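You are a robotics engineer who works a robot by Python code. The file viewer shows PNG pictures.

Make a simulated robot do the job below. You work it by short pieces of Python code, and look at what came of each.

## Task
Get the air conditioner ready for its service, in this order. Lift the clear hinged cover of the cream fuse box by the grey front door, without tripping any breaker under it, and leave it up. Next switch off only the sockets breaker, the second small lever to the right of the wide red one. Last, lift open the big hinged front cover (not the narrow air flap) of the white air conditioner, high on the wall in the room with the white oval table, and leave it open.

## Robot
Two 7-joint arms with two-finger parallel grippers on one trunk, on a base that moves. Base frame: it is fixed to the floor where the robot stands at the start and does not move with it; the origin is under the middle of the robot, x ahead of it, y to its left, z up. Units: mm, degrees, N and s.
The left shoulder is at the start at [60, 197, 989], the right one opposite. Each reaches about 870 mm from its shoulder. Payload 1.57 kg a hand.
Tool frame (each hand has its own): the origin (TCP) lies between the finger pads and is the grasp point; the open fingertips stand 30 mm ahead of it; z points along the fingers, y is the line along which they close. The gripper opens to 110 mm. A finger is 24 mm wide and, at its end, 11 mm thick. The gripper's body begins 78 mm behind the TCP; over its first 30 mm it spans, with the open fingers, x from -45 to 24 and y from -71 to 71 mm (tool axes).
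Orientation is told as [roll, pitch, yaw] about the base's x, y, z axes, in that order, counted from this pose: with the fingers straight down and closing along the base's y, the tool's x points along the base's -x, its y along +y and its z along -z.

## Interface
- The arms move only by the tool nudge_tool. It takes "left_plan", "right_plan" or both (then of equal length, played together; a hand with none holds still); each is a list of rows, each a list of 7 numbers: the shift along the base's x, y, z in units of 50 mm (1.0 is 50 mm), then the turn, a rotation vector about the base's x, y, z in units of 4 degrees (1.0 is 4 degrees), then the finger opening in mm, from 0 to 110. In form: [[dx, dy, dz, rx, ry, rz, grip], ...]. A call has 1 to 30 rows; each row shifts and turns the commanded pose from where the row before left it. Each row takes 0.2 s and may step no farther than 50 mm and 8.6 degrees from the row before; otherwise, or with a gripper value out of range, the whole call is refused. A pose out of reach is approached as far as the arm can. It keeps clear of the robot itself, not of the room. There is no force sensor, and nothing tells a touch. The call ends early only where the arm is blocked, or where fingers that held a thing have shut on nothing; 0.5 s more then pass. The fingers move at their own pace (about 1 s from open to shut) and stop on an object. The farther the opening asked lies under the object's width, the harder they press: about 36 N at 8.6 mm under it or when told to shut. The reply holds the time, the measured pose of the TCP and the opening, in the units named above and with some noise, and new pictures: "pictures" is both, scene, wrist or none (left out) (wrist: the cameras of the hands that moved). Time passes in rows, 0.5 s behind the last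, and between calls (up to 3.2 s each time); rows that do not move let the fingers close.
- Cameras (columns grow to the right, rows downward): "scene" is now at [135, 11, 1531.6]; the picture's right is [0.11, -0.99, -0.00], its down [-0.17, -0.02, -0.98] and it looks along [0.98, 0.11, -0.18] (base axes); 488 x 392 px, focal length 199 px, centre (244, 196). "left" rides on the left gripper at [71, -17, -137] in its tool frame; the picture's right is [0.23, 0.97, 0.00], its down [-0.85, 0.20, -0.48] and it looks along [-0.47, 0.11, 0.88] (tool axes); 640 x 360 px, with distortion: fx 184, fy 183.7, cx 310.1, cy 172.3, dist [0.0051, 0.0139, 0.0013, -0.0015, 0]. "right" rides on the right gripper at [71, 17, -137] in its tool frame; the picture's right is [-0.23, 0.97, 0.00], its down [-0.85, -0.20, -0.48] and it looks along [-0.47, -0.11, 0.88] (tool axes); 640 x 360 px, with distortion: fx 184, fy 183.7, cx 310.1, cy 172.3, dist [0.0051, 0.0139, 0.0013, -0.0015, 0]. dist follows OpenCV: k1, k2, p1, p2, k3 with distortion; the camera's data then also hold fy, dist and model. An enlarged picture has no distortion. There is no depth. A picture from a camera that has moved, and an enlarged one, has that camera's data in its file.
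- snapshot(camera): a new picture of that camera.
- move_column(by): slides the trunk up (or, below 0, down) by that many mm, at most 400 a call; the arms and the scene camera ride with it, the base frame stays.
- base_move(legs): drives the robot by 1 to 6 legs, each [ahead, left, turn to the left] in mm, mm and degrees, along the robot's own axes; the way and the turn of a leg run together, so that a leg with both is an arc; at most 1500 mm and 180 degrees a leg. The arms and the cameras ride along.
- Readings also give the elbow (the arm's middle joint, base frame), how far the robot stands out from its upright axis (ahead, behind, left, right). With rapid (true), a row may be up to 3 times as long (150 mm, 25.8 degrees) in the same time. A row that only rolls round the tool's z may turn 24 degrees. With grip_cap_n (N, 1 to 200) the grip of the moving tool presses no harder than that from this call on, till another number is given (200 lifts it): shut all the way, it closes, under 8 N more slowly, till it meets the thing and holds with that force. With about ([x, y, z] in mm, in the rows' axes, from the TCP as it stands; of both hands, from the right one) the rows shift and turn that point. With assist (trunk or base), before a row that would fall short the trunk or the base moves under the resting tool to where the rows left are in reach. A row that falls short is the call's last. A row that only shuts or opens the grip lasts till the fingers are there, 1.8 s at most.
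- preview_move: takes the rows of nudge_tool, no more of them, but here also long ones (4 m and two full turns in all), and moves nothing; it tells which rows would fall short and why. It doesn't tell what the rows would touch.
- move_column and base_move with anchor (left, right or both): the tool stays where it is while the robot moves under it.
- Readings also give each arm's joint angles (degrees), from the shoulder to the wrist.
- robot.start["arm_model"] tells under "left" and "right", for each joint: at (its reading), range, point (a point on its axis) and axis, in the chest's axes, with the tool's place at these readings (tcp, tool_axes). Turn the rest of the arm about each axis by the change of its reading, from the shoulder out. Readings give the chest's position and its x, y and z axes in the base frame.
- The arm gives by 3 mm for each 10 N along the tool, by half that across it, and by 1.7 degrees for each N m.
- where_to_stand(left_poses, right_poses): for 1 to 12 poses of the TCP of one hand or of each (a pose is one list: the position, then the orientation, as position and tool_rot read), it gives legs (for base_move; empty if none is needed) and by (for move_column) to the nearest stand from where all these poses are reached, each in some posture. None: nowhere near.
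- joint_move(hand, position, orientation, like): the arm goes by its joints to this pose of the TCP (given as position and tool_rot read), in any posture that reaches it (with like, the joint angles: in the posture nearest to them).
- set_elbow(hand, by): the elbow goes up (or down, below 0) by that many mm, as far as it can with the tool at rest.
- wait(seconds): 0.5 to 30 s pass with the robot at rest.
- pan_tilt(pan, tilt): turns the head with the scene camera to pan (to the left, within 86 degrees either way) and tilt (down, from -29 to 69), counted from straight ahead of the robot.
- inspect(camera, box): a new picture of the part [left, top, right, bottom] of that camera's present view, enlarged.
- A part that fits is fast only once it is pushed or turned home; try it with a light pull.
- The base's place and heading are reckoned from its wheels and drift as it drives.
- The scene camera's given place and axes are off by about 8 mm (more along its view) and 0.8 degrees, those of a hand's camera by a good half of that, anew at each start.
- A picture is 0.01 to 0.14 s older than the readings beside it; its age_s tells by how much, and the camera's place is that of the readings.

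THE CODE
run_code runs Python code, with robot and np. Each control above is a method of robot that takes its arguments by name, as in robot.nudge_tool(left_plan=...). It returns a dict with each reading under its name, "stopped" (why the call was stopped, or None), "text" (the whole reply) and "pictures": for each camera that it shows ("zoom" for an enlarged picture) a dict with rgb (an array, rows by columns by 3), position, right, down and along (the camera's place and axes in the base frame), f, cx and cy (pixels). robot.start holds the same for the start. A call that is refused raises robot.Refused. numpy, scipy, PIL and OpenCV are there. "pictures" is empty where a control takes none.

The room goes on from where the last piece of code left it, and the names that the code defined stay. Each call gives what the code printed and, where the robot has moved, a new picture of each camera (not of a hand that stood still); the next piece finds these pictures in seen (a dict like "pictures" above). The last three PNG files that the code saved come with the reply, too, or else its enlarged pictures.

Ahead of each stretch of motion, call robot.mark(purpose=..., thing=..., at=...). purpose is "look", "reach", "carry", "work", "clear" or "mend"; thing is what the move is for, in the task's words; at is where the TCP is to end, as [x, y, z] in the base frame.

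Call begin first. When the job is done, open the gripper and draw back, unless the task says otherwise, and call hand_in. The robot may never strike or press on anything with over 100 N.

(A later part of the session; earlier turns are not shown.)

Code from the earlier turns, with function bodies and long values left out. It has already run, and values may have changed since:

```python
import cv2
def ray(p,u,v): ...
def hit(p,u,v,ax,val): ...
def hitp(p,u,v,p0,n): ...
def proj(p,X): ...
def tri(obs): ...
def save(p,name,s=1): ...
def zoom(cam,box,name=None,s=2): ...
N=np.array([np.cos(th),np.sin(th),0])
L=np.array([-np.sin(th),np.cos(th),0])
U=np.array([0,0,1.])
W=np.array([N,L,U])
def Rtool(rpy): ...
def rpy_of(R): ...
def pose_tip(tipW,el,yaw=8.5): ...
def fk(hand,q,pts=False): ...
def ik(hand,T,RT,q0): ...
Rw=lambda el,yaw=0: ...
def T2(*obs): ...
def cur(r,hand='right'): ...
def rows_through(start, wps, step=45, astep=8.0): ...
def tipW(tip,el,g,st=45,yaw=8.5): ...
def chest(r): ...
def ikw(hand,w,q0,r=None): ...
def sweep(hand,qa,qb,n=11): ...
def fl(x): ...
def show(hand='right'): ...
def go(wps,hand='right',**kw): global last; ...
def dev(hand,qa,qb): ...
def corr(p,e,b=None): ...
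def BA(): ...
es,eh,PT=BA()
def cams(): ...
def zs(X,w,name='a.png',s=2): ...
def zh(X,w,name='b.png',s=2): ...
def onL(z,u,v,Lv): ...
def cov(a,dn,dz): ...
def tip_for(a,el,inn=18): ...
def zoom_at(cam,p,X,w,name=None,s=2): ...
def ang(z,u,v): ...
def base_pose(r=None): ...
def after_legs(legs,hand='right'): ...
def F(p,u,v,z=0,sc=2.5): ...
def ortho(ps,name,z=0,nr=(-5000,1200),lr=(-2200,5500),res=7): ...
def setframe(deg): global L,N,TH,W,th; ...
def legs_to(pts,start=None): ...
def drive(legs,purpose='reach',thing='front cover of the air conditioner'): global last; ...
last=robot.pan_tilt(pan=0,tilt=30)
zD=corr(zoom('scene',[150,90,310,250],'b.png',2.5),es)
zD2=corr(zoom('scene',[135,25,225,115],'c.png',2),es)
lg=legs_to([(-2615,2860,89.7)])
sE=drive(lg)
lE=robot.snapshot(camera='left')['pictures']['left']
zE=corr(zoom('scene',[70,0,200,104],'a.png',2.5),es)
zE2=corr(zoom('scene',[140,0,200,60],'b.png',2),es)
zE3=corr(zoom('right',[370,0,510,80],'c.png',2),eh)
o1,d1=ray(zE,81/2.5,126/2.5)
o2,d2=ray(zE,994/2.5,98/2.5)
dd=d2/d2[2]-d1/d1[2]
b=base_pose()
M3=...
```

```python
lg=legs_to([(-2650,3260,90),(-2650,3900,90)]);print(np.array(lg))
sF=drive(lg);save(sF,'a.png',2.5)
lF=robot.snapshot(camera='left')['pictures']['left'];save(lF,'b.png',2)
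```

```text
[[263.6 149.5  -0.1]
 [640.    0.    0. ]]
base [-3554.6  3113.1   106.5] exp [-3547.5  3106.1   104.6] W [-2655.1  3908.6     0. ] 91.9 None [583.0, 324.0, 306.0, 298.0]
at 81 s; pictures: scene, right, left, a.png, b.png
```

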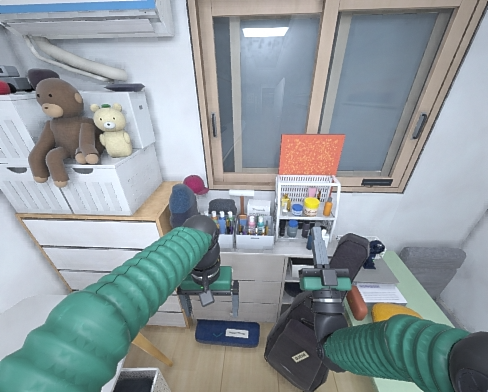

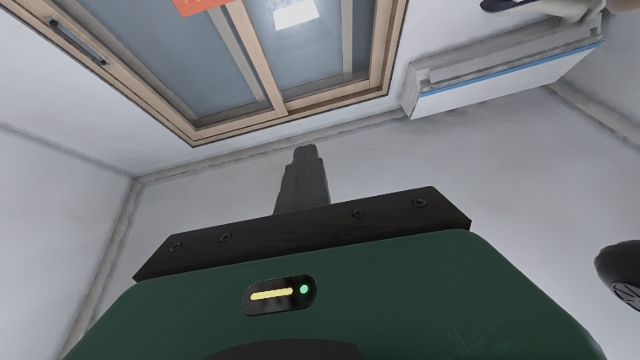

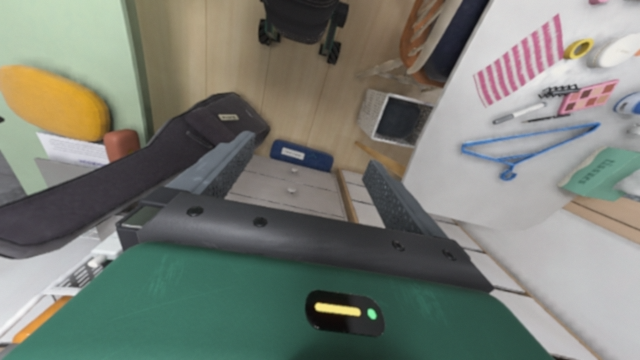

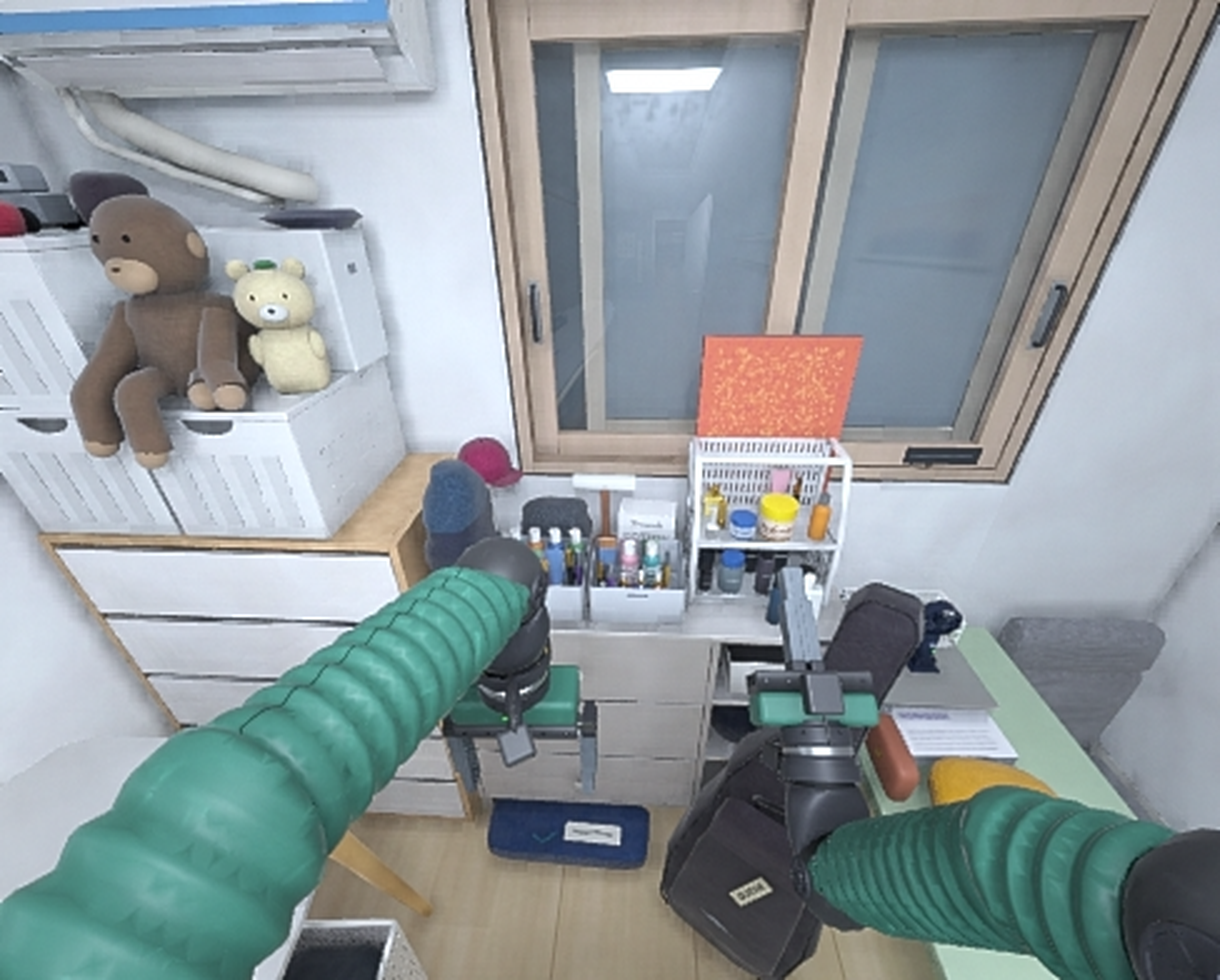

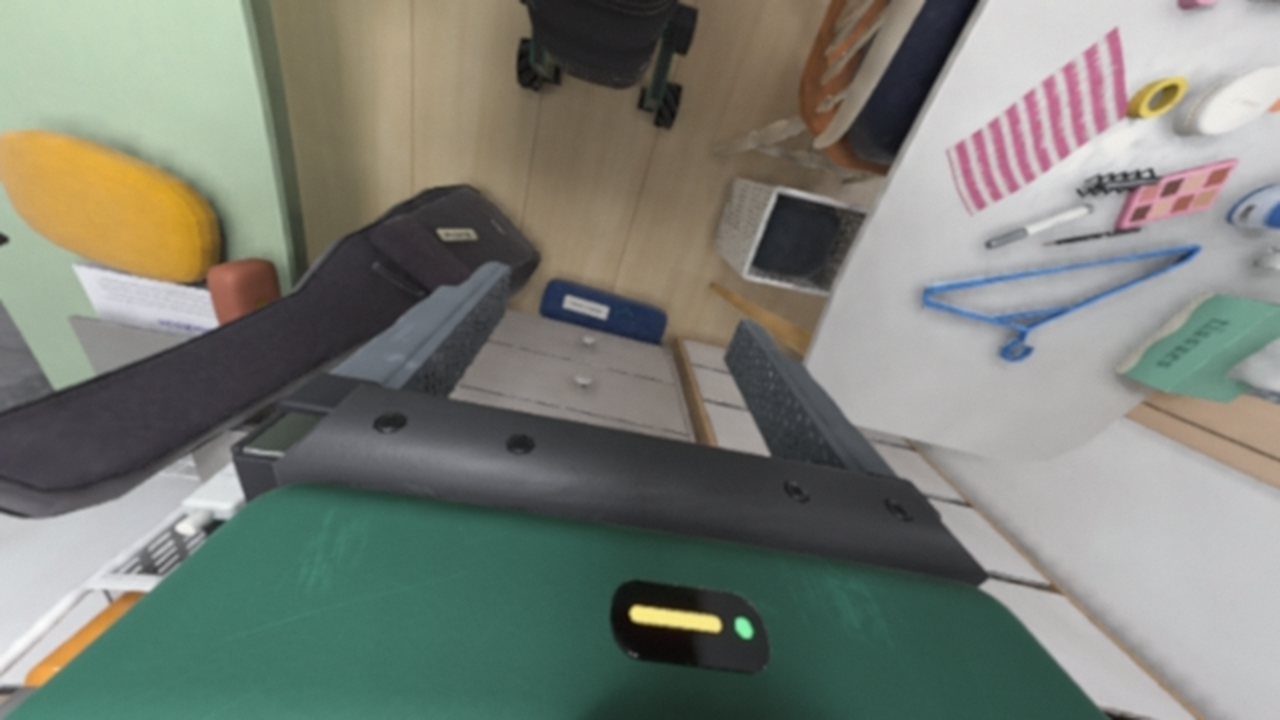

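```python
a1,a2=hit(sF,40/2.5,538/2.5,2,1100),hit(sF,388/2.5,545/2.5,2,1100);print('chest dir',np.degrees(np.arctan2(*(a2-a1)[[1,0]])))
a1,a2=hit(lF,412/2,5/2,2,0),hit(lF,412/2,190/2,2,0);print('floor dir',np.degrees(np.arctan2(*(a2-a1)[[1,0]]))-90)
a1,a2=hit(sF,553/2.5,975/2.5,2,0),hit(sF,563/2.5,872/2.5,2,0);print('floor dir',np.degrees(np.arctan2(*(a2-a1)[[1,0]]))-90)
hF=corr(robot.snapshot(camera='right')['pictures']['right'],eh)
a1,a2=hit(hF,412,119,2,2200),hit(hF,554,83,2,2200);print('ac dir',np.degrees(np.arctan2(*(a1-a2)[[1,0]])))
a1,a2=hit(hF,193,147,2,2200),hit(hF,388,95,2,2200);print('win dir',np.degrees(np.arctan2(*(a1-a2)[[1,0]])))
zF=corr(zoom('scene',[110,0,200,60],'a.png',2),es)
zF2=corr(zoom('right',[380,50,490,125],'b.png',2),eh)
print('ceiling',W@hitp(hF,250,160,L*5350,L),W@hitp(hF,380,126,L*5350,L))
def ortho2(p,name,z=0,nr=(-3700,-1900),lr=(3500,5200),res=2):
    ns=np.arange(nr[0],nr[1],res);ls=np.arange(lr[1],lr[0],-res)
    NN,LL=np.meshgrid(ns,ls);X=NN[...,None]*N+LL[...,None]*L+z*U
    q=X-p['position'];zz=q@p['along'];x=(q@p['right'])/zz;y=(q@p['down'])/zz
    if p.get('dist') is not None:
        k1,k2,p1,p2,_=p['dist'];r2=x*x+y*y;k=1+k1*r2+k2*r2*r2;x,y=x*k+2*p1*x*y+p2*(r2+2*x*x),y*k+p1*(r2+2*y*y)+2*p2*x*y
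    out=cv2.remap(p['rgb'],(p['cx']+p['f']*x-.5).astype(np.float32),(p['cy']+p['f']*y-.5).astype(np.float32),cv2.INTER_CUBIC)
    px=lambda n,l:(int((n-nr[0])/res),int((lr[1]-l)/res))
    for n in range(-10000,10000,200):
        if nr[0]<n<nr[1]: cv2.line(out,px(n,lr[0]),px(n,lr[1]),(0,120,255),1);cv2.putText(out,str(n),(px(n,0)[0]+2,12),0,.4,(255,0,0))
        if lr[0]<n<lr[1]: cv2.line(out,px(nr[0],n),px(nr[1],n),(0,120,255),1);cv2.putText(out,str(n),(2,px(0,n)[1]-2),0,.4,(255,0,0))
    save(out,name);return out,px
_=ortho2(lF,'c.png')
```

```text
chest dir 14.584691809286342
floor dir 13.381245790906249
floor dir 15.447010815971396
ac dir 14.584464992892975
win dir 14.082344925230196
ceiling [-1872.2  5350.   2462.7] [-2984.4  5350.   2434.9]
at 81 s; pictures: a.png, b.png, c.png
```

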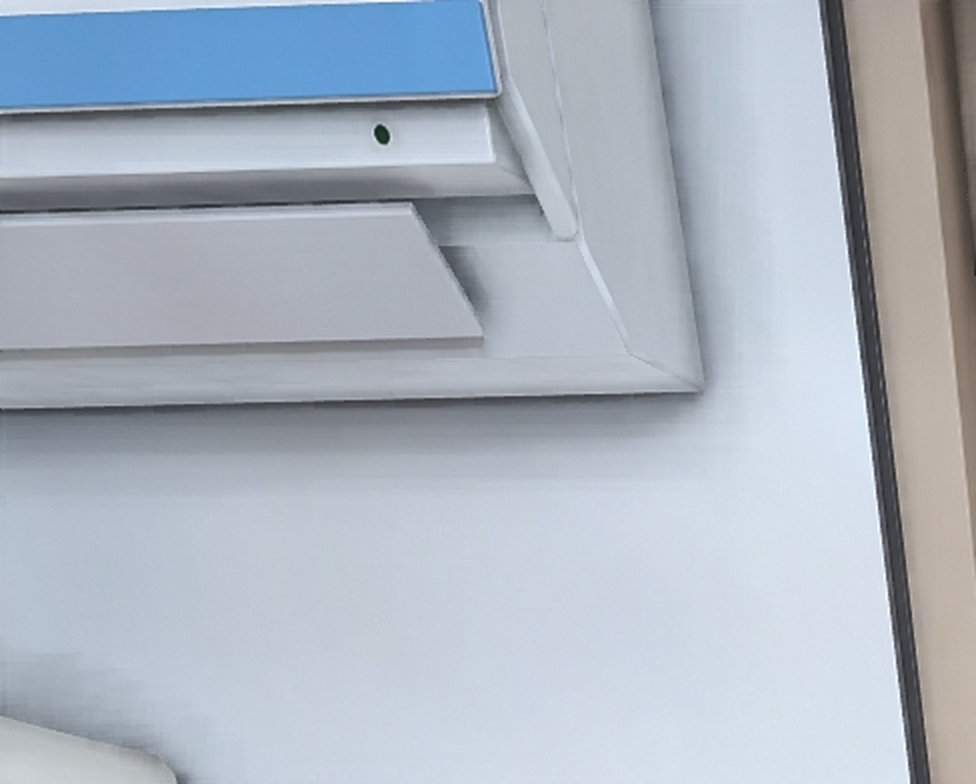

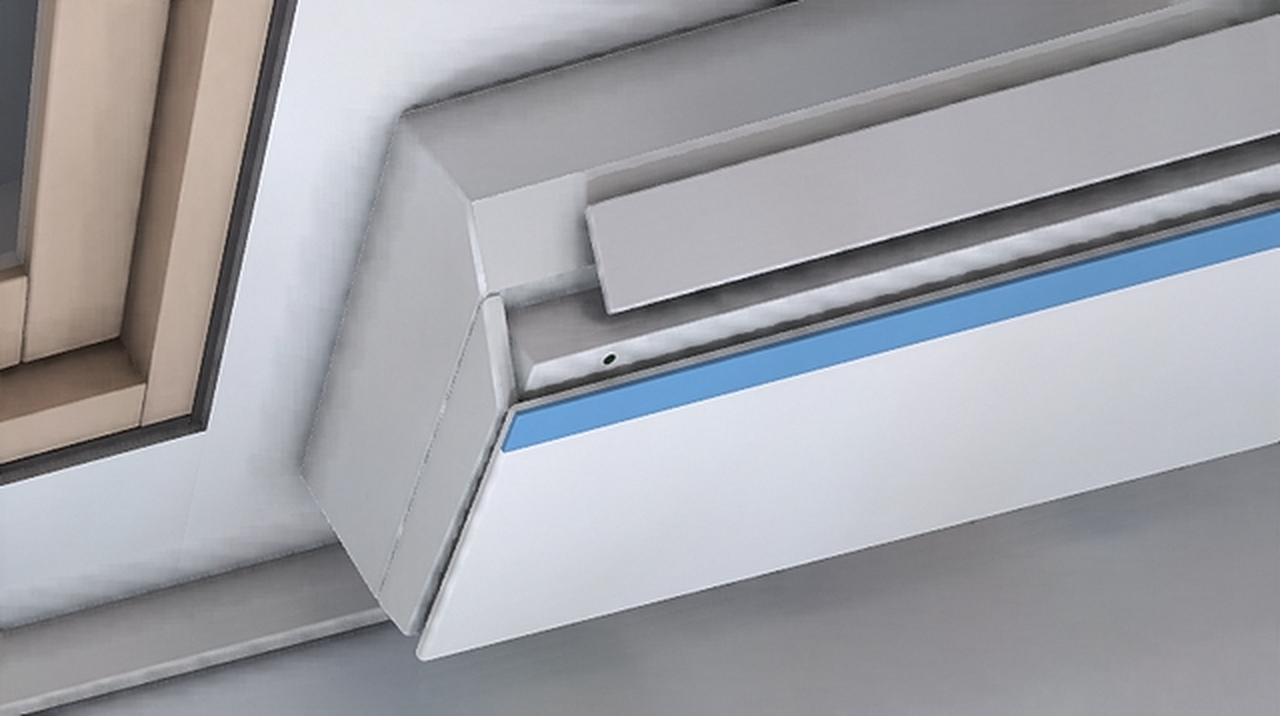

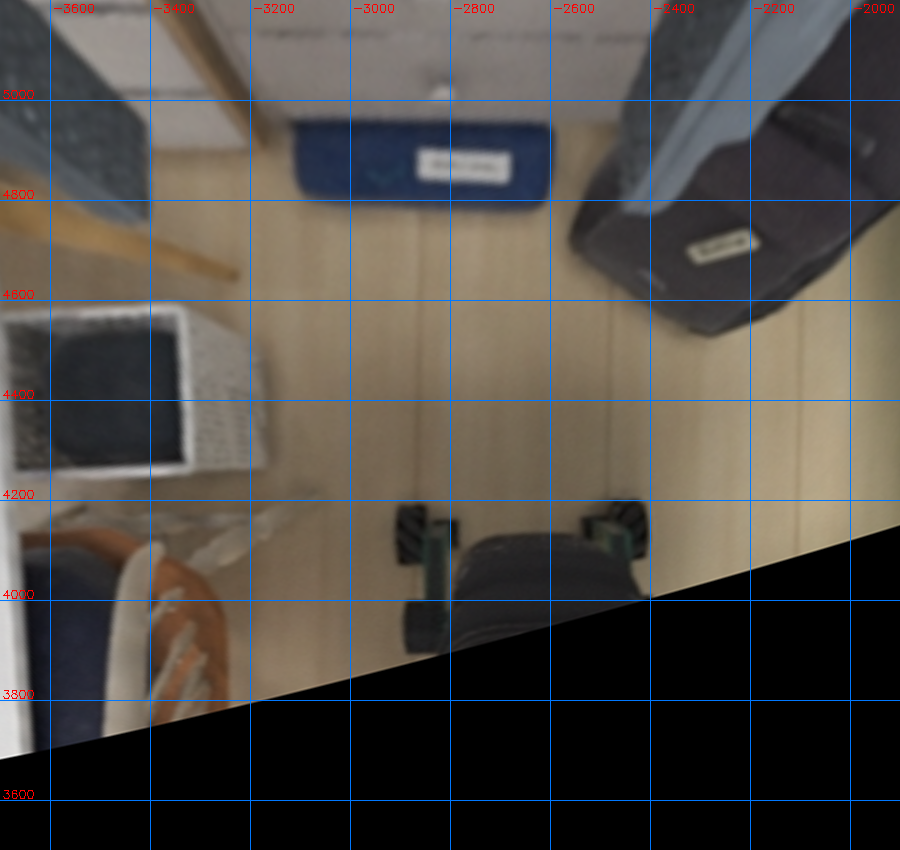

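```python
robot.mark(purpose='reach',thing='front cover of the air conditioner',at=fl(cur(last)[0]+[0,0,255]))
last=robot.move_column(by=float(last['trunk travel left (down, up)'][1])-1);print(last['trunk travel left (down, up)'],last['chest position'],last['stands out'])
sG,hG=cams();lG=robot.snapshot(camera='left')['pictures']['left']
zG=zs([-3100,5200,2080],100);zG2=zh([-3100,5200,2080],150)
save(lG,'c.png',2)
```

```text
[-989.0, 1.0] [-3559.1, 3115.9, 1492.7] [583.0, 324.0, 306.0, 298.0]
at 85 s; pictures: scene, right, left, a.png, b.png, c.png
```

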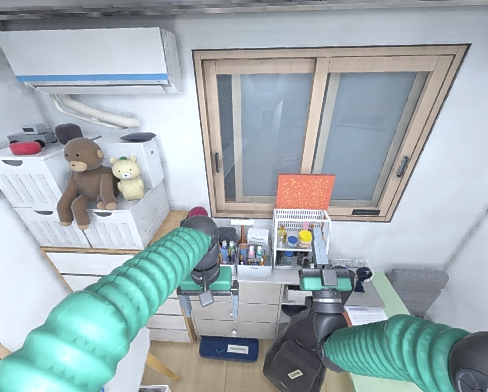

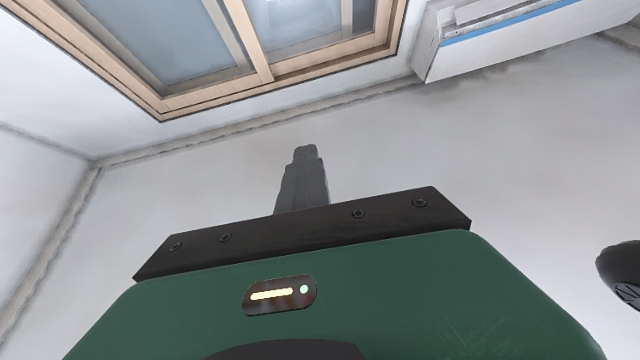

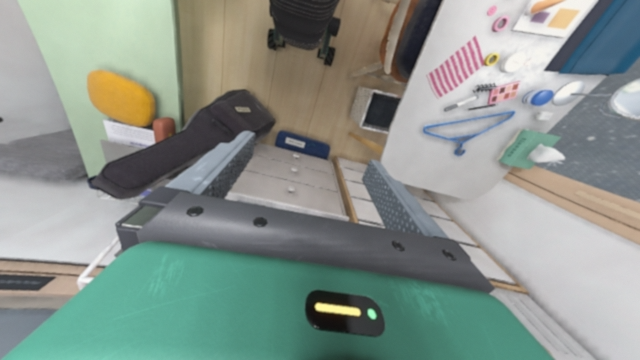

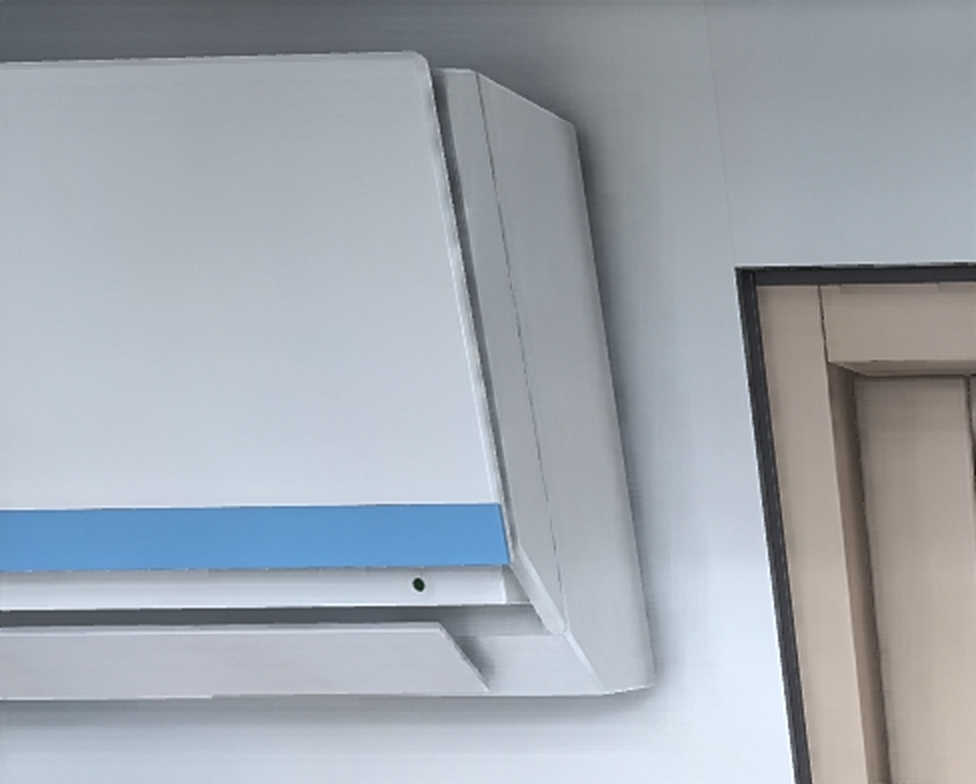

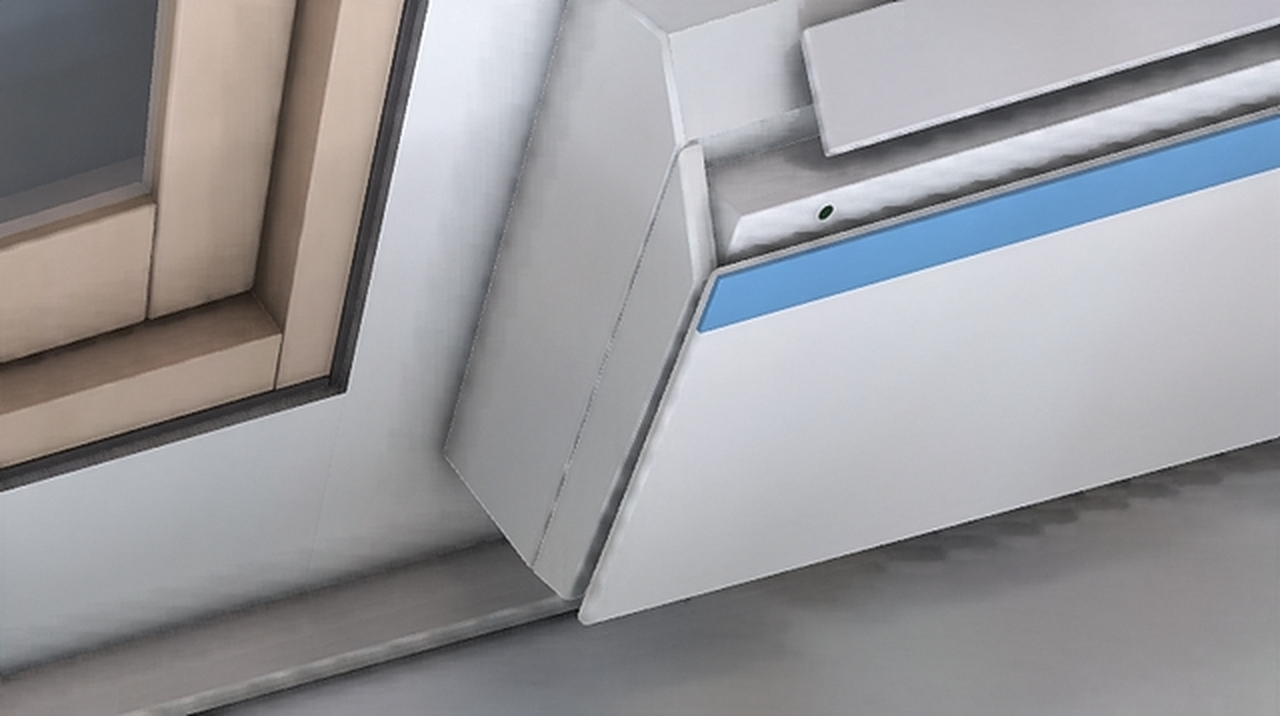

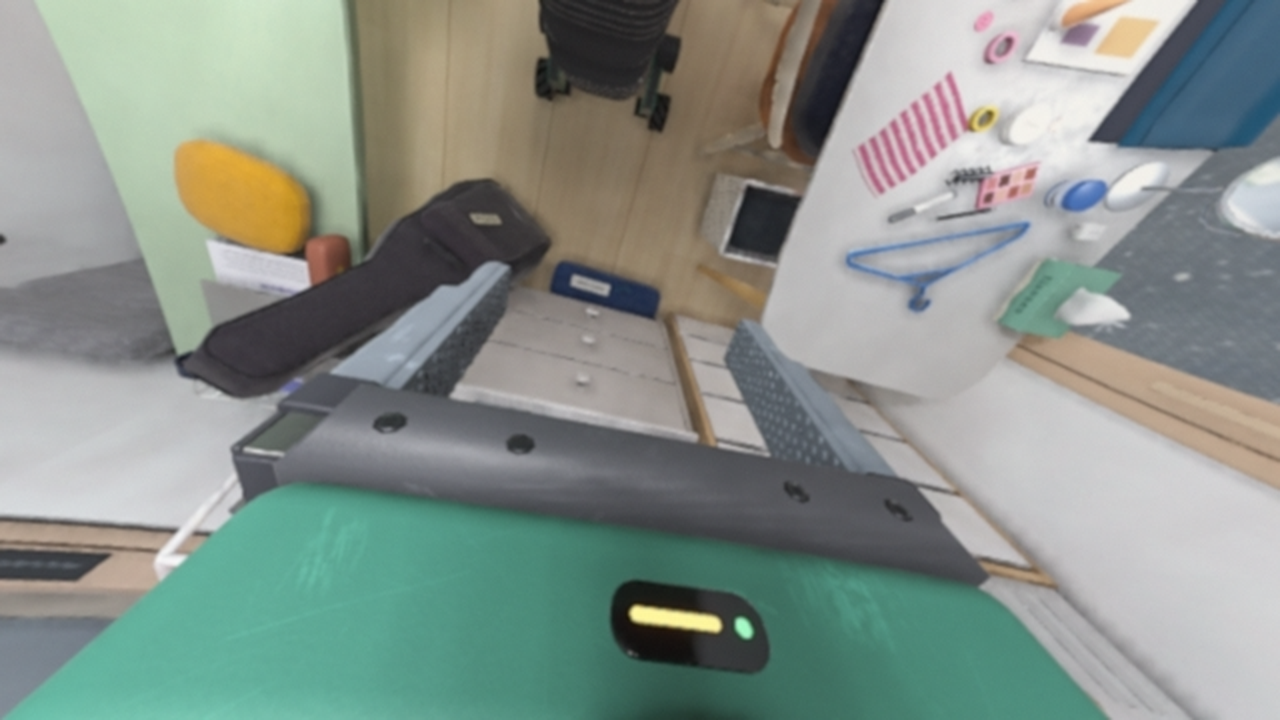

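```python
AC=dict(
 br=[(zF,496,91),(zF2,518,411),(zG,508,564),(zG2,720,277)],
 blue_t=[(zF2,504,452),(zG,498,504),(zG2,700,332)],
 tr=[(zF2,420,660),(zG,417,51),(zG2,586,625)],
 led=[(zF,382,134),(zF2,609,359),(zG,418,584),(zG2,826,212)],
 strip_b=[(zF,495,161),(zF2,535,364),(zG,506,603),(zG2,741,215)],
 flap_t=[(zF,413,203),(zF2,608,314),(zG,441,623),(zG2,828,156)],
 flap_b=[(zF,483,336),(zF2,587,208),(zG,488,689),(zG2,803,30)],
 cheek_b=[(zF,579,238),(zF2,484,295),(zG,567,634),(zG2,683,143)],
 body_b=[(zF,631,353),(zF2,472,202),(zG,604,694),(zG2,668,35)],
 back_b=[(zF,702,391),(zF2,402,112),(zG,654,686)],
 back_t=[(zF2,301,468),(zG,574,124),(zG2,444,452)],
 win=[(zF2,207,430),(zG,735,267),(zG2,347,391)])
for n,o in AC.items():
    print(n,*T2(*o), '| scene',T2(o[0],o[2])[0] if len(o)==4 else '', '| hand',T2(o[1],o[3])[0] if len(o)==4 else '')
for n,o in dict(chairtop=[(lF,818,148),(lG,776,147)],basket=[(lF,743,276),(lG,720,255)],basket2=[(lF,777,187),(lG,746,180)],chest=[(sF,388*.8,545*.8),(sG,143*2,250*2)],bear=[(sF,265*.8,263*.8),(sG,124*2,158*2)],monkey=[(sF,140*.8,196*.8),(sG,81*2,138*2)],box=[(sF,288*.8,416*.8),(sG,125*2,210*2)],knob=[(lF,583,381),(lG,588,340)]).items(): print(n,*T2(*o))
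b=base_pose();print('robot',W@[b[0],b[1],0],b[2]-TH)
```

```text
br [-3085.8  5153.2  2010.6] [2.4, 4.5, 4.0, 2.5] | scene [-3083.2  5138.9  2007.8] | hand [-3088.9  5161.7  2018.1]
blue_t [-3083.2  5149.8  2035. ] [3.6, 4.3, 1.8] | scene  | hand 
tr [-3085.6  5155.1  2207.4] [4.8, 4.7, 2.2] | scene  | hand 
led [-3139.1  5166.7  2002.4] [3.0, 5.0, 4.0, 2.2] | scene [-3136.7  5153.5  1999.7] | hand [-3138.7  5170.9  2006.2]
strip_b [-3096.5  5168.6  1993.6] [3.0, 4.4, 3.8, 2.0] | scene [-3093.9  5154.2  1991. ] | hand [-3095.   5171.3  1996. ]
flap_t [-3138.3  5181.4  1984.5] [2.9, 4.6, 3.0, 1.7] | scene [-3135.7  5169.1  1982.3] | hand [-3138.8  5185.8  1988.1]
flap_b [-3138.9  5231.2  1951.7] [3.6, 5.0, 3.7, 2.3] | scene [-3139.2  5223.3  1949.7] | hand [-3135.3  5231.7  1952.7]
cheek_b [-3084.4  5215.   1978.5] [3.0, 4.8, 3.8, 1.5] | scene [-3081.3  5198.2  1976.1] | hand [-3082.7  5217.2  1980.4]
body_b [-3084.1  5254.3  1947.6] [2.6, 3.7, 2.8, 1.8] | scene [-3082.   5241.7  1945.9] | hand [-3085.3  5260.   1951.8]
back_b [-3084.6  5346.7  1947.4] [2.9, 5.0, 3.2] | scene  | hand 
back_t [-3083.8  5354.1  2212.8] [4.0, 4.6, 3.0] | scene  | hand 
win [-3004.6  5348.7  2148.8] [3.6, 4.3, 1.4] | scene  | hand 
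chairtop [-3189.3  4165.1   444. ] [1.3, 1.3]
basket [-3180.6  4505.1   365.5] [3.3, 3.3]
basket2 [-3159.9  4263.5   388.9] [1.0, 1.0]
chest [-3197.1  4807.   1198.1] [60.4, 60.4]
bear [-3352.4  5028.4  1653.8] [1.4, 1.4]
monkey [-3526.2  5012.4  1762.1] [0.1, 0.1]
box [-3366.8  4943.6  1384.5] [13.3, 13.3]
knob [-2804.5  4879.5   503. ] [2.3, 2.3]
robot [-2655.1  3908.5     0. ] 91.9
at 85 s; pictures: none, as the robot has not moved
```

```python
zl1=zoom('left',[250,0,410,90],'a.png',2)
zl2=zoom('left',[215,75,385,170],'b.png',2)
Rl=Rtool([0,-90-35,TH+90]);P=[fl(W.T@[-3125,5160,2003]-30*Rl[:,2])+fl(rpy_of(Rl))]
Rl=Rtool([0,-90-50,TH+90]);P+=[fl(W.T@[-3125,4985,2150]-30*Rl[:,2])+fl(rpy_of(Rl))]
print(robot.where_to_stand(left_poses=P)['text']);print(robot.where_to_stand(right_poses=P)['text'])
for q4 in (2,10,20,30,40):
    T,R,Pp=fk('left',[0,45,0,q4,0,0,0],1);print(q4,np.linalg.norm(Pp[5]-Pp[1]),np.linalg.norm(T-Pp[5]))
```

```text
legs: None
by: None
legs: None
by: None
2 621.0918333699049 243.00053513983724
10 623.7697764097646 243.0005351398374
20 622.843587580734 243.0005351398374
30 617.1772011381158 243.0005351398375
40 606.8137422119472 243.0005351398374
at 85 s; pictures: scene, a.png, b.png
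```

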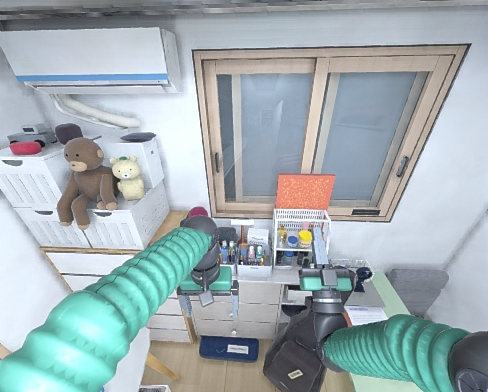

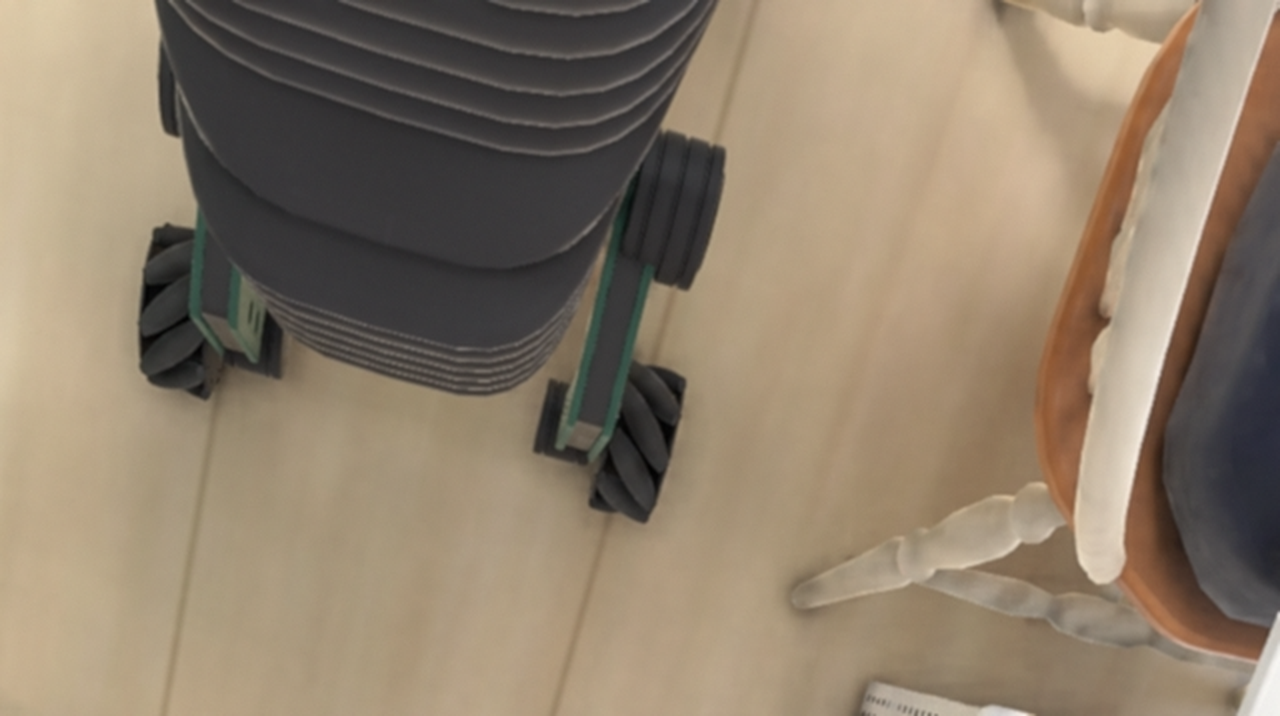

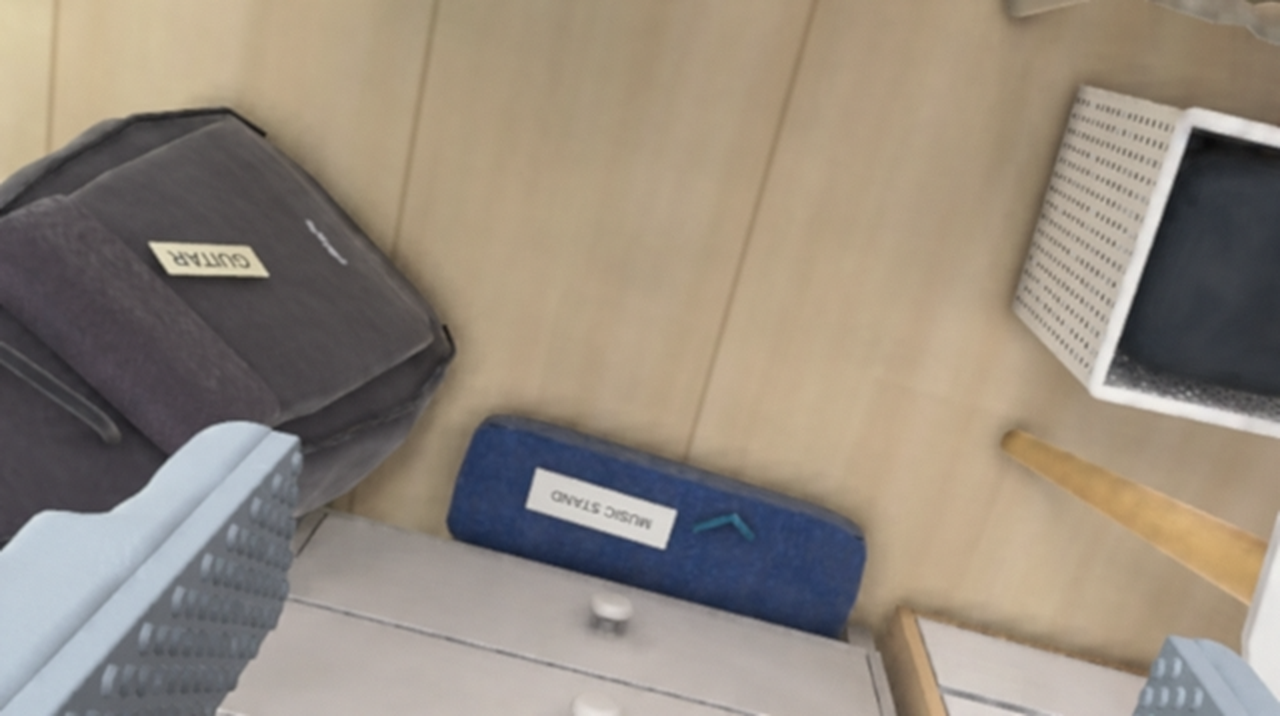

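```python
b=base_pose();c0=(W@[b[0],b[1],0])[:2];h0=b[2]-TH
def loc(P,c=c0,h=h0):
    h=np.radians(h);d=np.array(P)-c;return np.stack([d[...,0]*np.cos(h)+d[...,1]*np.sin(h),-d[...,0]*np.sin(h)+d[...,1]*np.cos(h)],-1)
for n,a in dict(lf=(647,522,60),lr=(686,378,60),lfi=(591,505,60),rf=(142,372,60),rfi=(207,399,60),rr=(155,227,60),knee=(725,150,200),knee2=(688,289,200),kneeR=(160,125,200)).items(): print(n,loc(F(zl1,*a,2)))
O={}
for n,a in dict(chair2=(791,600,10),chair1=(998,5,10),seat=(1037,410,450),top=(1076,540,950),top2=(1196,0,980)).items(): O[n]=F(zl1,*a,2)
for n,a in dict(g0=(455,348,40),g1=(228,108,40),g2=(100,122,100),g3=(405,440,100),bagr=(490,416,0),bagl=(860,528,0),bask0=(1012,305,0),bask1=(1083,85,0),bask0t=(1091,393,380),bask1t=(1185,108,380),tleg=(1001,440,0),chest=(897,607,0),dr=(325,510,60)).items(): O[n]=F(zl2,*a,2)
print(O)
print('scene',F(sF,492,856),F(sF,640,869),F(sF,662,893,40),F(sF,428,916))
def seg(a,b,n=15): return list(np.linspace(a,b,n))
OBS=np.array([O['chair2'],O['chair1'],O['tleg']]+seg(O['g0'],O['g1'])+seg(O['g1'],O['g2'])+seg(O['g0'],O['g3'])+seg(O['bagr'],O['bagl'],30)+seg(O['bask0'],O['bask1'])+seg(O['bask0t'],O['bask1t'])+seg([-2275,3670],[-2275,3960])+seg([-2150,3960],[-2150,4600]))
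def clear(c,h,fx=298,bx=325,wy=248):
    q=loc(OBS,np.array(c),h);dx=np.maximum(q[:,0]-fx,-bx-q[:,0]);dy=np.abs(q[:,1])-wy
    return np.min(np.where((dx>0)|(dy>0),np.hypot(np.maximum(dx,0),np.maximum(dy,0)),np.maximum(dx,dy)))
def shd(c,h,side):
    h=np.radians(h);return np.array([c[0]+60*np.cos(h)-side*197*np.sin(h),c[1]+60*np.sin(h)+side*197*np.cos(h),1493])
tg=np.array([-3120,5160,2005])
for h in list(range(60,200,5))+list(range(-180,60,15)):
    best=None
    for n in range(-2950,-2550,10):
        for l in range(4200,4560,10):
            d=min((np.linalg.norm(shd((n,l),h,s_)-tg),s_) for s_ in (1,-1))
            if (best is None or d[0]<best[0]) and clear((n,l),h)>22: best=(round(d[0]),d[1],n,l)
    print(h,best)
```

```text
lf [292.8 231.9]
lr [177.9 234.9]
lfi [291.4 177.7]
rf [ 282.6 -238. ]
rfi [ 289.6 -178.9]
rr [ 177.  -239.4]
knee [ 48.7 208.9]
knee2 [138.2 206.4]
kneeR [ 131.3 -214.3]
{'chair2': array([-3057.6,  4217.6]), 'chair1': array([-3069. ,  3758.3]), 'seat': array([-3096.8,  4083.2]), 'top': array([-2987.8,  4201.1]), 'top2': array([-2946.6,  4048.1]), 'g0': array([-2566.7,  4702.9]), 'g1': array([-2292.8,  4517.2]), 'g2': array([-2185.5,  4554.8]), 'g3': array([-2536.7,  4803.2]), 'bagr': array([-2616.1,  4782.3]), 'bagl': array([-3086.9,  4803.2]), 'bask0': array([-3173.6,  4500.5]), 'bask1': array([-3165.4,  4264.7]), 'bask0t': array([-3174.1,  4503.4]), 'bask1t': array([-3158.9,  4261.7]), 'tleg': array([-3217.2,  4653. ]), 'chest': array([-3165.2,  4892.5]), 'dr': array([-2452.2,  4925.8])}
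scene [-3086.4  4792.1] [-2629.7  4776.8] [-2568.3  4704. ] [-3230.5  4636.7]
60 (894, 1, -2660, 4350)
65 (889, 1, -2690, 4350)
70 (888, 1, -2720, 4350)
75 (892, 1, -2740, 4350)
80 (898, 1, -2760, 4350)
85 (908, 1, -2770, 4350)
90 (919, 1, -2780, 4350)
95 (923, 1, -2790, 4360)
100 (886, 1, -2810, 4420)
105 (907, 1, -2820, 4410)
110 (938, 1, -2830, 4390)
115 (931, -1, -2820, 4390)
120 (938, -1, -2790, 4380)
125 (933, -1, -2770, 4380)
130 (931, -1, -2760, 4370)
135 (910, -1, -2760, 4380)
140 (902, -1, -2750, 4380)
145 (883, -1, -2750, 4390)
150 (865, -1, -2750, 4400)
155 (837, -1, -2760, 4420)
160 (823, -1, -2770, 4420)
165 (898, -1, -2690, 4350)
170 (895, -1, -2710, 4330)
175 (893, -1, -2720, 4320)
180 (893, -1, -2730, 4310)
185 (888, -1, -2740, 4310)
190 (895, -1, -2740, 4300)
195 (897, -1, -2740, 4300)
-180 (893, -1, -2730, 4310)
-165 (897, -1, -2740, 4300)
-150 (904, -1, -2740, 4310)
-135 (902, -1, -2730, 4350)
-120 (966, -1, -2680, 4330)
-105 (1003, -1, -2750, 4320)
-90 (1045, -1, -2780, 4320)
-75 (1033, -1, -2820, 4380)
-60 (1072, 1, -2770, 4350)
-45 (1035, 1, -2740, 4360)
-30 (975, 1, -2730, 4390)
-15 (1008, 1, -2660, 4330)
0 (947, 1, -2710, 4320)
15 (918, 1, -2720, 4310)
30 (903, 1, -2710, 4310)
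45 (855, 1, -2710, 4370)
at 85 s; pictures: none, as the robot has not moved
```

```python
def rectd(q,x0,x1,y0,y1):
    dx=np.maximum(q[:,0]-x1,x0-q[:,0]);dy=np.maximum(q[:,1]-y1,y0-q[:,1])
    return np.where((dx>0)|(dy>0),np.hypot(np.maximum(dx,0),np.maximum(dy,0)),np.maximum(dx,dy))
def clear(c,h,who=False):
    q=np.abs(loc(OBS,np.array(c),h));d=np.minimum(rectd(q,165,298,120,241),rectd(q,-1,270,-1,215))
    return (round(d.min()),OBS[d.argmin()]) if who else d.min()
for mc in (20,30):
  for h in [88,90,92,94,96,98,100,150,155,160,165]:
    best=None
    for n in range(-2880,-2700,5):
        for l in range(4330,4520,5):
            d=min((np.linalg.norm(shd((n,l),h,s_)-tg),s_) for s_ in (1,-1))
            if (best is None or d[0]<best[0]) and clear((n,l),h)>mc: best=(round(d[0],1),d[1],n,l)
    print(mc,h,best)
```

```text
20 88 (np.float64(896.3), 1, -2790, 4370)
20 90 (np.float64(900.1), 1, -2800, 4370)
20 92 (np.float64(900.1), 1, -2810, 4375)
20 94 (np.float64(853.4), 1, -2810, 4440)
20 96 (np.float64(858.1), 1, -2815, 4440)
20 98 (np.float64(869.5), 1, -2800, 4435)
20 100 (np.float64(880.1), 1, -2825, 4425)
20 150 (np.float64(848.4), -1, -2765, 4415)
20 155 (np.float64(826.1), -1, -2770, 4430)
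20 160 (np.float64(799.8), -1, -2780, 4450)
20 165 (np.float64(799.6), -1, -2785, 4435)
30 88 (np.float64(909.2), 1, -2785, 4355)
30 90 (np.float64(908.9), 1, -2795, 4360)
30 92 (np.float64(908.9), 1, -2805, 4365)
30 94 (np.float64(908.5), 1, -2820, 4370)
30 96 (np.float64(898.9), 1, -2810, 4390)
30 98 (np.float64(880.2), 1, -2810, 4420)
30 100 (np.float64(889.3), 1, -2815, 4415)
30 150 (np.float64(859.6), -1, -2755, 4405)
30 155 (np.float64(837.1), -1, -2760, 4420)
30 160 (np.float64(817.0), -1, -2770, 4430)
30 165 None
at 85 s; pictures: none, as the robot has not moved
```

```python
def pathclear(ps):
    out=[]
    for a,b_ in zip(ps[:-1],ps[1:]):
        out.append(min(((clear(p[:2],p[2],True)) for p in np.linspace(a,b_,30)),key=lambda t:t[0]))
    return out
for mid in [(-2655,4250),(-2640,4250),(-2655,4290),(-2620,4230)]:
  for m2 in [(-2655,4300,150),(-2690,4340,148),(-2700,4350,150),(-2670,4320,145)]:
    print(mid,m2,pathclear([(c0[0],c0[1],h0),mid+(95,),m2,(-2768,4430,159)]))
```

```text
(-2655, 4250) (-2655, 4300, 150) [(42, array([-2410.2,  4596.8])), (33, array([-3057.6,  4217.6])), (30, array([-3162.2,  4313.5]))]
(-2655, 4250) (-2690, 4340, 148) [(42, array([-2410.2,  4596.8])), (37, array([-2468.9,  4636.6])), (30, array([-3162.2,  4313.5]))]
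(-2655, 4250) (-2700, 4350, 150) [(42, array([-2410.2,  4596.8])), (37, array([-2468.9,  4636.6])), (30, array([-3162.2,  4313.5]))]
(-2655, 4250) (-2670, 4320, 145) [(42, array([-2410.2,  4596.8])), (37, array([-2468.9,  4636.6])), (30, array([-3162.2,  4313.5]))]
(-2640, 4250) (-2655, 4300, 150) [(33, array([-2410.2,  4596.8])), (31, array([-2429.8,  4610. ])), (30, array([-3162.2,  4313.5]))]
(-2640, 4250) (-2690, 4340, 148) [(33, array([-2410.2,  4596.8])), (30, array([-2449.3,  4623.3])), (30, array([-3162.2,  4313.5]))]
(-2640, 4250) (-2700, 4350, 150) [(33, array([-2410.2,  4596.8])), (30, array([-2449.3,  4623.3])), (30, array([-3162.2,  4313.5]))]
(-2640, 4250) (-2670, 4320, 145) [(33, array([-2410.2,  4596.8])), (30, array([-2449.3,  4623.3])), (30, array([-3162.2,  4313.5]))]
(-2655, 4290) (-2655, 4300, 150) [(11, array([-2429.8,  4610. ])), (8, array([-2449.3,  4623.3])), (30, array([-3162.2,  4313.5]))]
(-2655, 4290) (-2690, 4340, 148) [(11, array([-2429.8,  4610. ])), (8, array([-2449.3,  4623.3])), (30, array([-3162.2,  4313.5]))]
(-2655, 4290) (-2700, 4350, 150) [(11, array([-2429.8,  4610. ])), (7, array([-2449.3,  4623.3])), (30, array([-3162.2,  4313.5]))]
(-2655, 4290) (-2670, 4320, 145) [(11, array([-2429.8,  4610. ])), (8, array([-2449.3,  4623.3])), (30, array([-3162.2,  4313.5]))]
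(-2620, 4230) (-2655, 4300, 150) [(39, array([-2390.6,  4583.5])), (33, array([-3057.6,  4217.6])), (30, array([-3162.2,  4313.5]))]
(-2620, 4230) (-2690, 4340, 148) [(39, array([-2390.6,  4583.5])), (34, array([-2449.3,  4623.3])), (30, array([-3162.2,  4313.5]))]
(-2620, 4230) (-2700, 4350, 150) [(39, array([-2390.6,  4583.5])), (35, array([-2410.2,  4596.8])), (30, array([-3162.2,  4313.5]))]
(-2620, 4230) (-2670, 4320, 145) [(39, array([-2390.6,  4583.5])), (35, array([-2429.8,  4610. ])), (30, array([-3162.2,  4313.5]))]
at 85 s; pictures: none, as the robot has not moved
```

```python
for h in range(95,165,5):
    best=max(((clear((n,l),h),n,l) for n in range(-2800,-2540,10) for l in range(4180,4460,10)))
    print(h,np.array(best))
print(pathclear([(c0[0],c0[1],h0),(-2670,4220,95),(-2690,4290,118),(-2680,4310,145),(-2762,4425,158)]))
```

```text
95 [  128. -2710.  4180.]
100 [  123.7 -2700.   4180. ]
105 [  114.2 -2700.   4200. ]
110 [  105.2 -2700.   4220. ]
115 [  102.6 -2680.   4220. ]
120 [  106. -2650.  4210.]
125 [  104.9 -2630.   4210. ]
130 [  102.5 -2670.   4290. ]
135 [  102.8 -2640.   4290. ]
140 [   99.4 -2630.   4310. ]
145 [   90.1 -2620.   4320. ]
150 [   92.7 -2620.   4190. ]
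155 [  105.5 -2630.   4180. ]
160 [  116.1 -2630.   4180. ]
[(75, array([-2410.2,  4596.8])), (57, array([-2527.6,  4676.4])), (51, array([-3057.6,  4217.6])), (34, array([-3162.2,  4313.5]))]
at 85 s; pictures: none, as the robot has not moved
```

```python
pth=[(-2690,4170,100),(-2680,4230,118),(-2645,4305,140)]
print(pathclear([(c0[0],c0[1],h0)]+pth))
lg=legs_to(pth);print(np.array(lg))
sH=drive(lg)
lH=robot.snapshot(camera='left')['pictures']['left']
def overlay(p,name):
    out,px=ortho2(p,name)
    for o in OBS: cv2.circle(out,px(*o),2,(255,0,0),-1)
    b=base_pose();c=(W@[b[0],b[1],0])[:2];h=np.radians(b[2]-TH);f=np.array([np.cos(h),np.sin(h)]);l=np.array([-f[1],f[0]])
    cv2.polylines(out,[np.array([px(*(c+a*298*f+e*241*l)) for a,e in((1,1),(1,-1),(-1,-1),(-1,1))])],True,(0,255,0),1);save(out,name)
overlay(lH,'a.png')
zl3=zoom('left',[200,0,420,124],'b.png',2)
```

```text
[(116, array([-3057.6,  4217.6])), (93, array([-2275.,  3960.])), (91, array([-3057.6,  4217.6]))]
[[263.9   7.6   8.1]
 [ 53.7 -29.1  18. ]
 [ 36.5 -74.9  22. ]]
base [-3652.8  3502.    155.8] exp [-3644.7  3499.3   154.6] W [-2652.1  4309.7     0. ] 141.20000000000002 None [584.0, 327.0, 303.0, 297.0]
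at 89 s; pictures: scene, right, left, a.png, b.png
```

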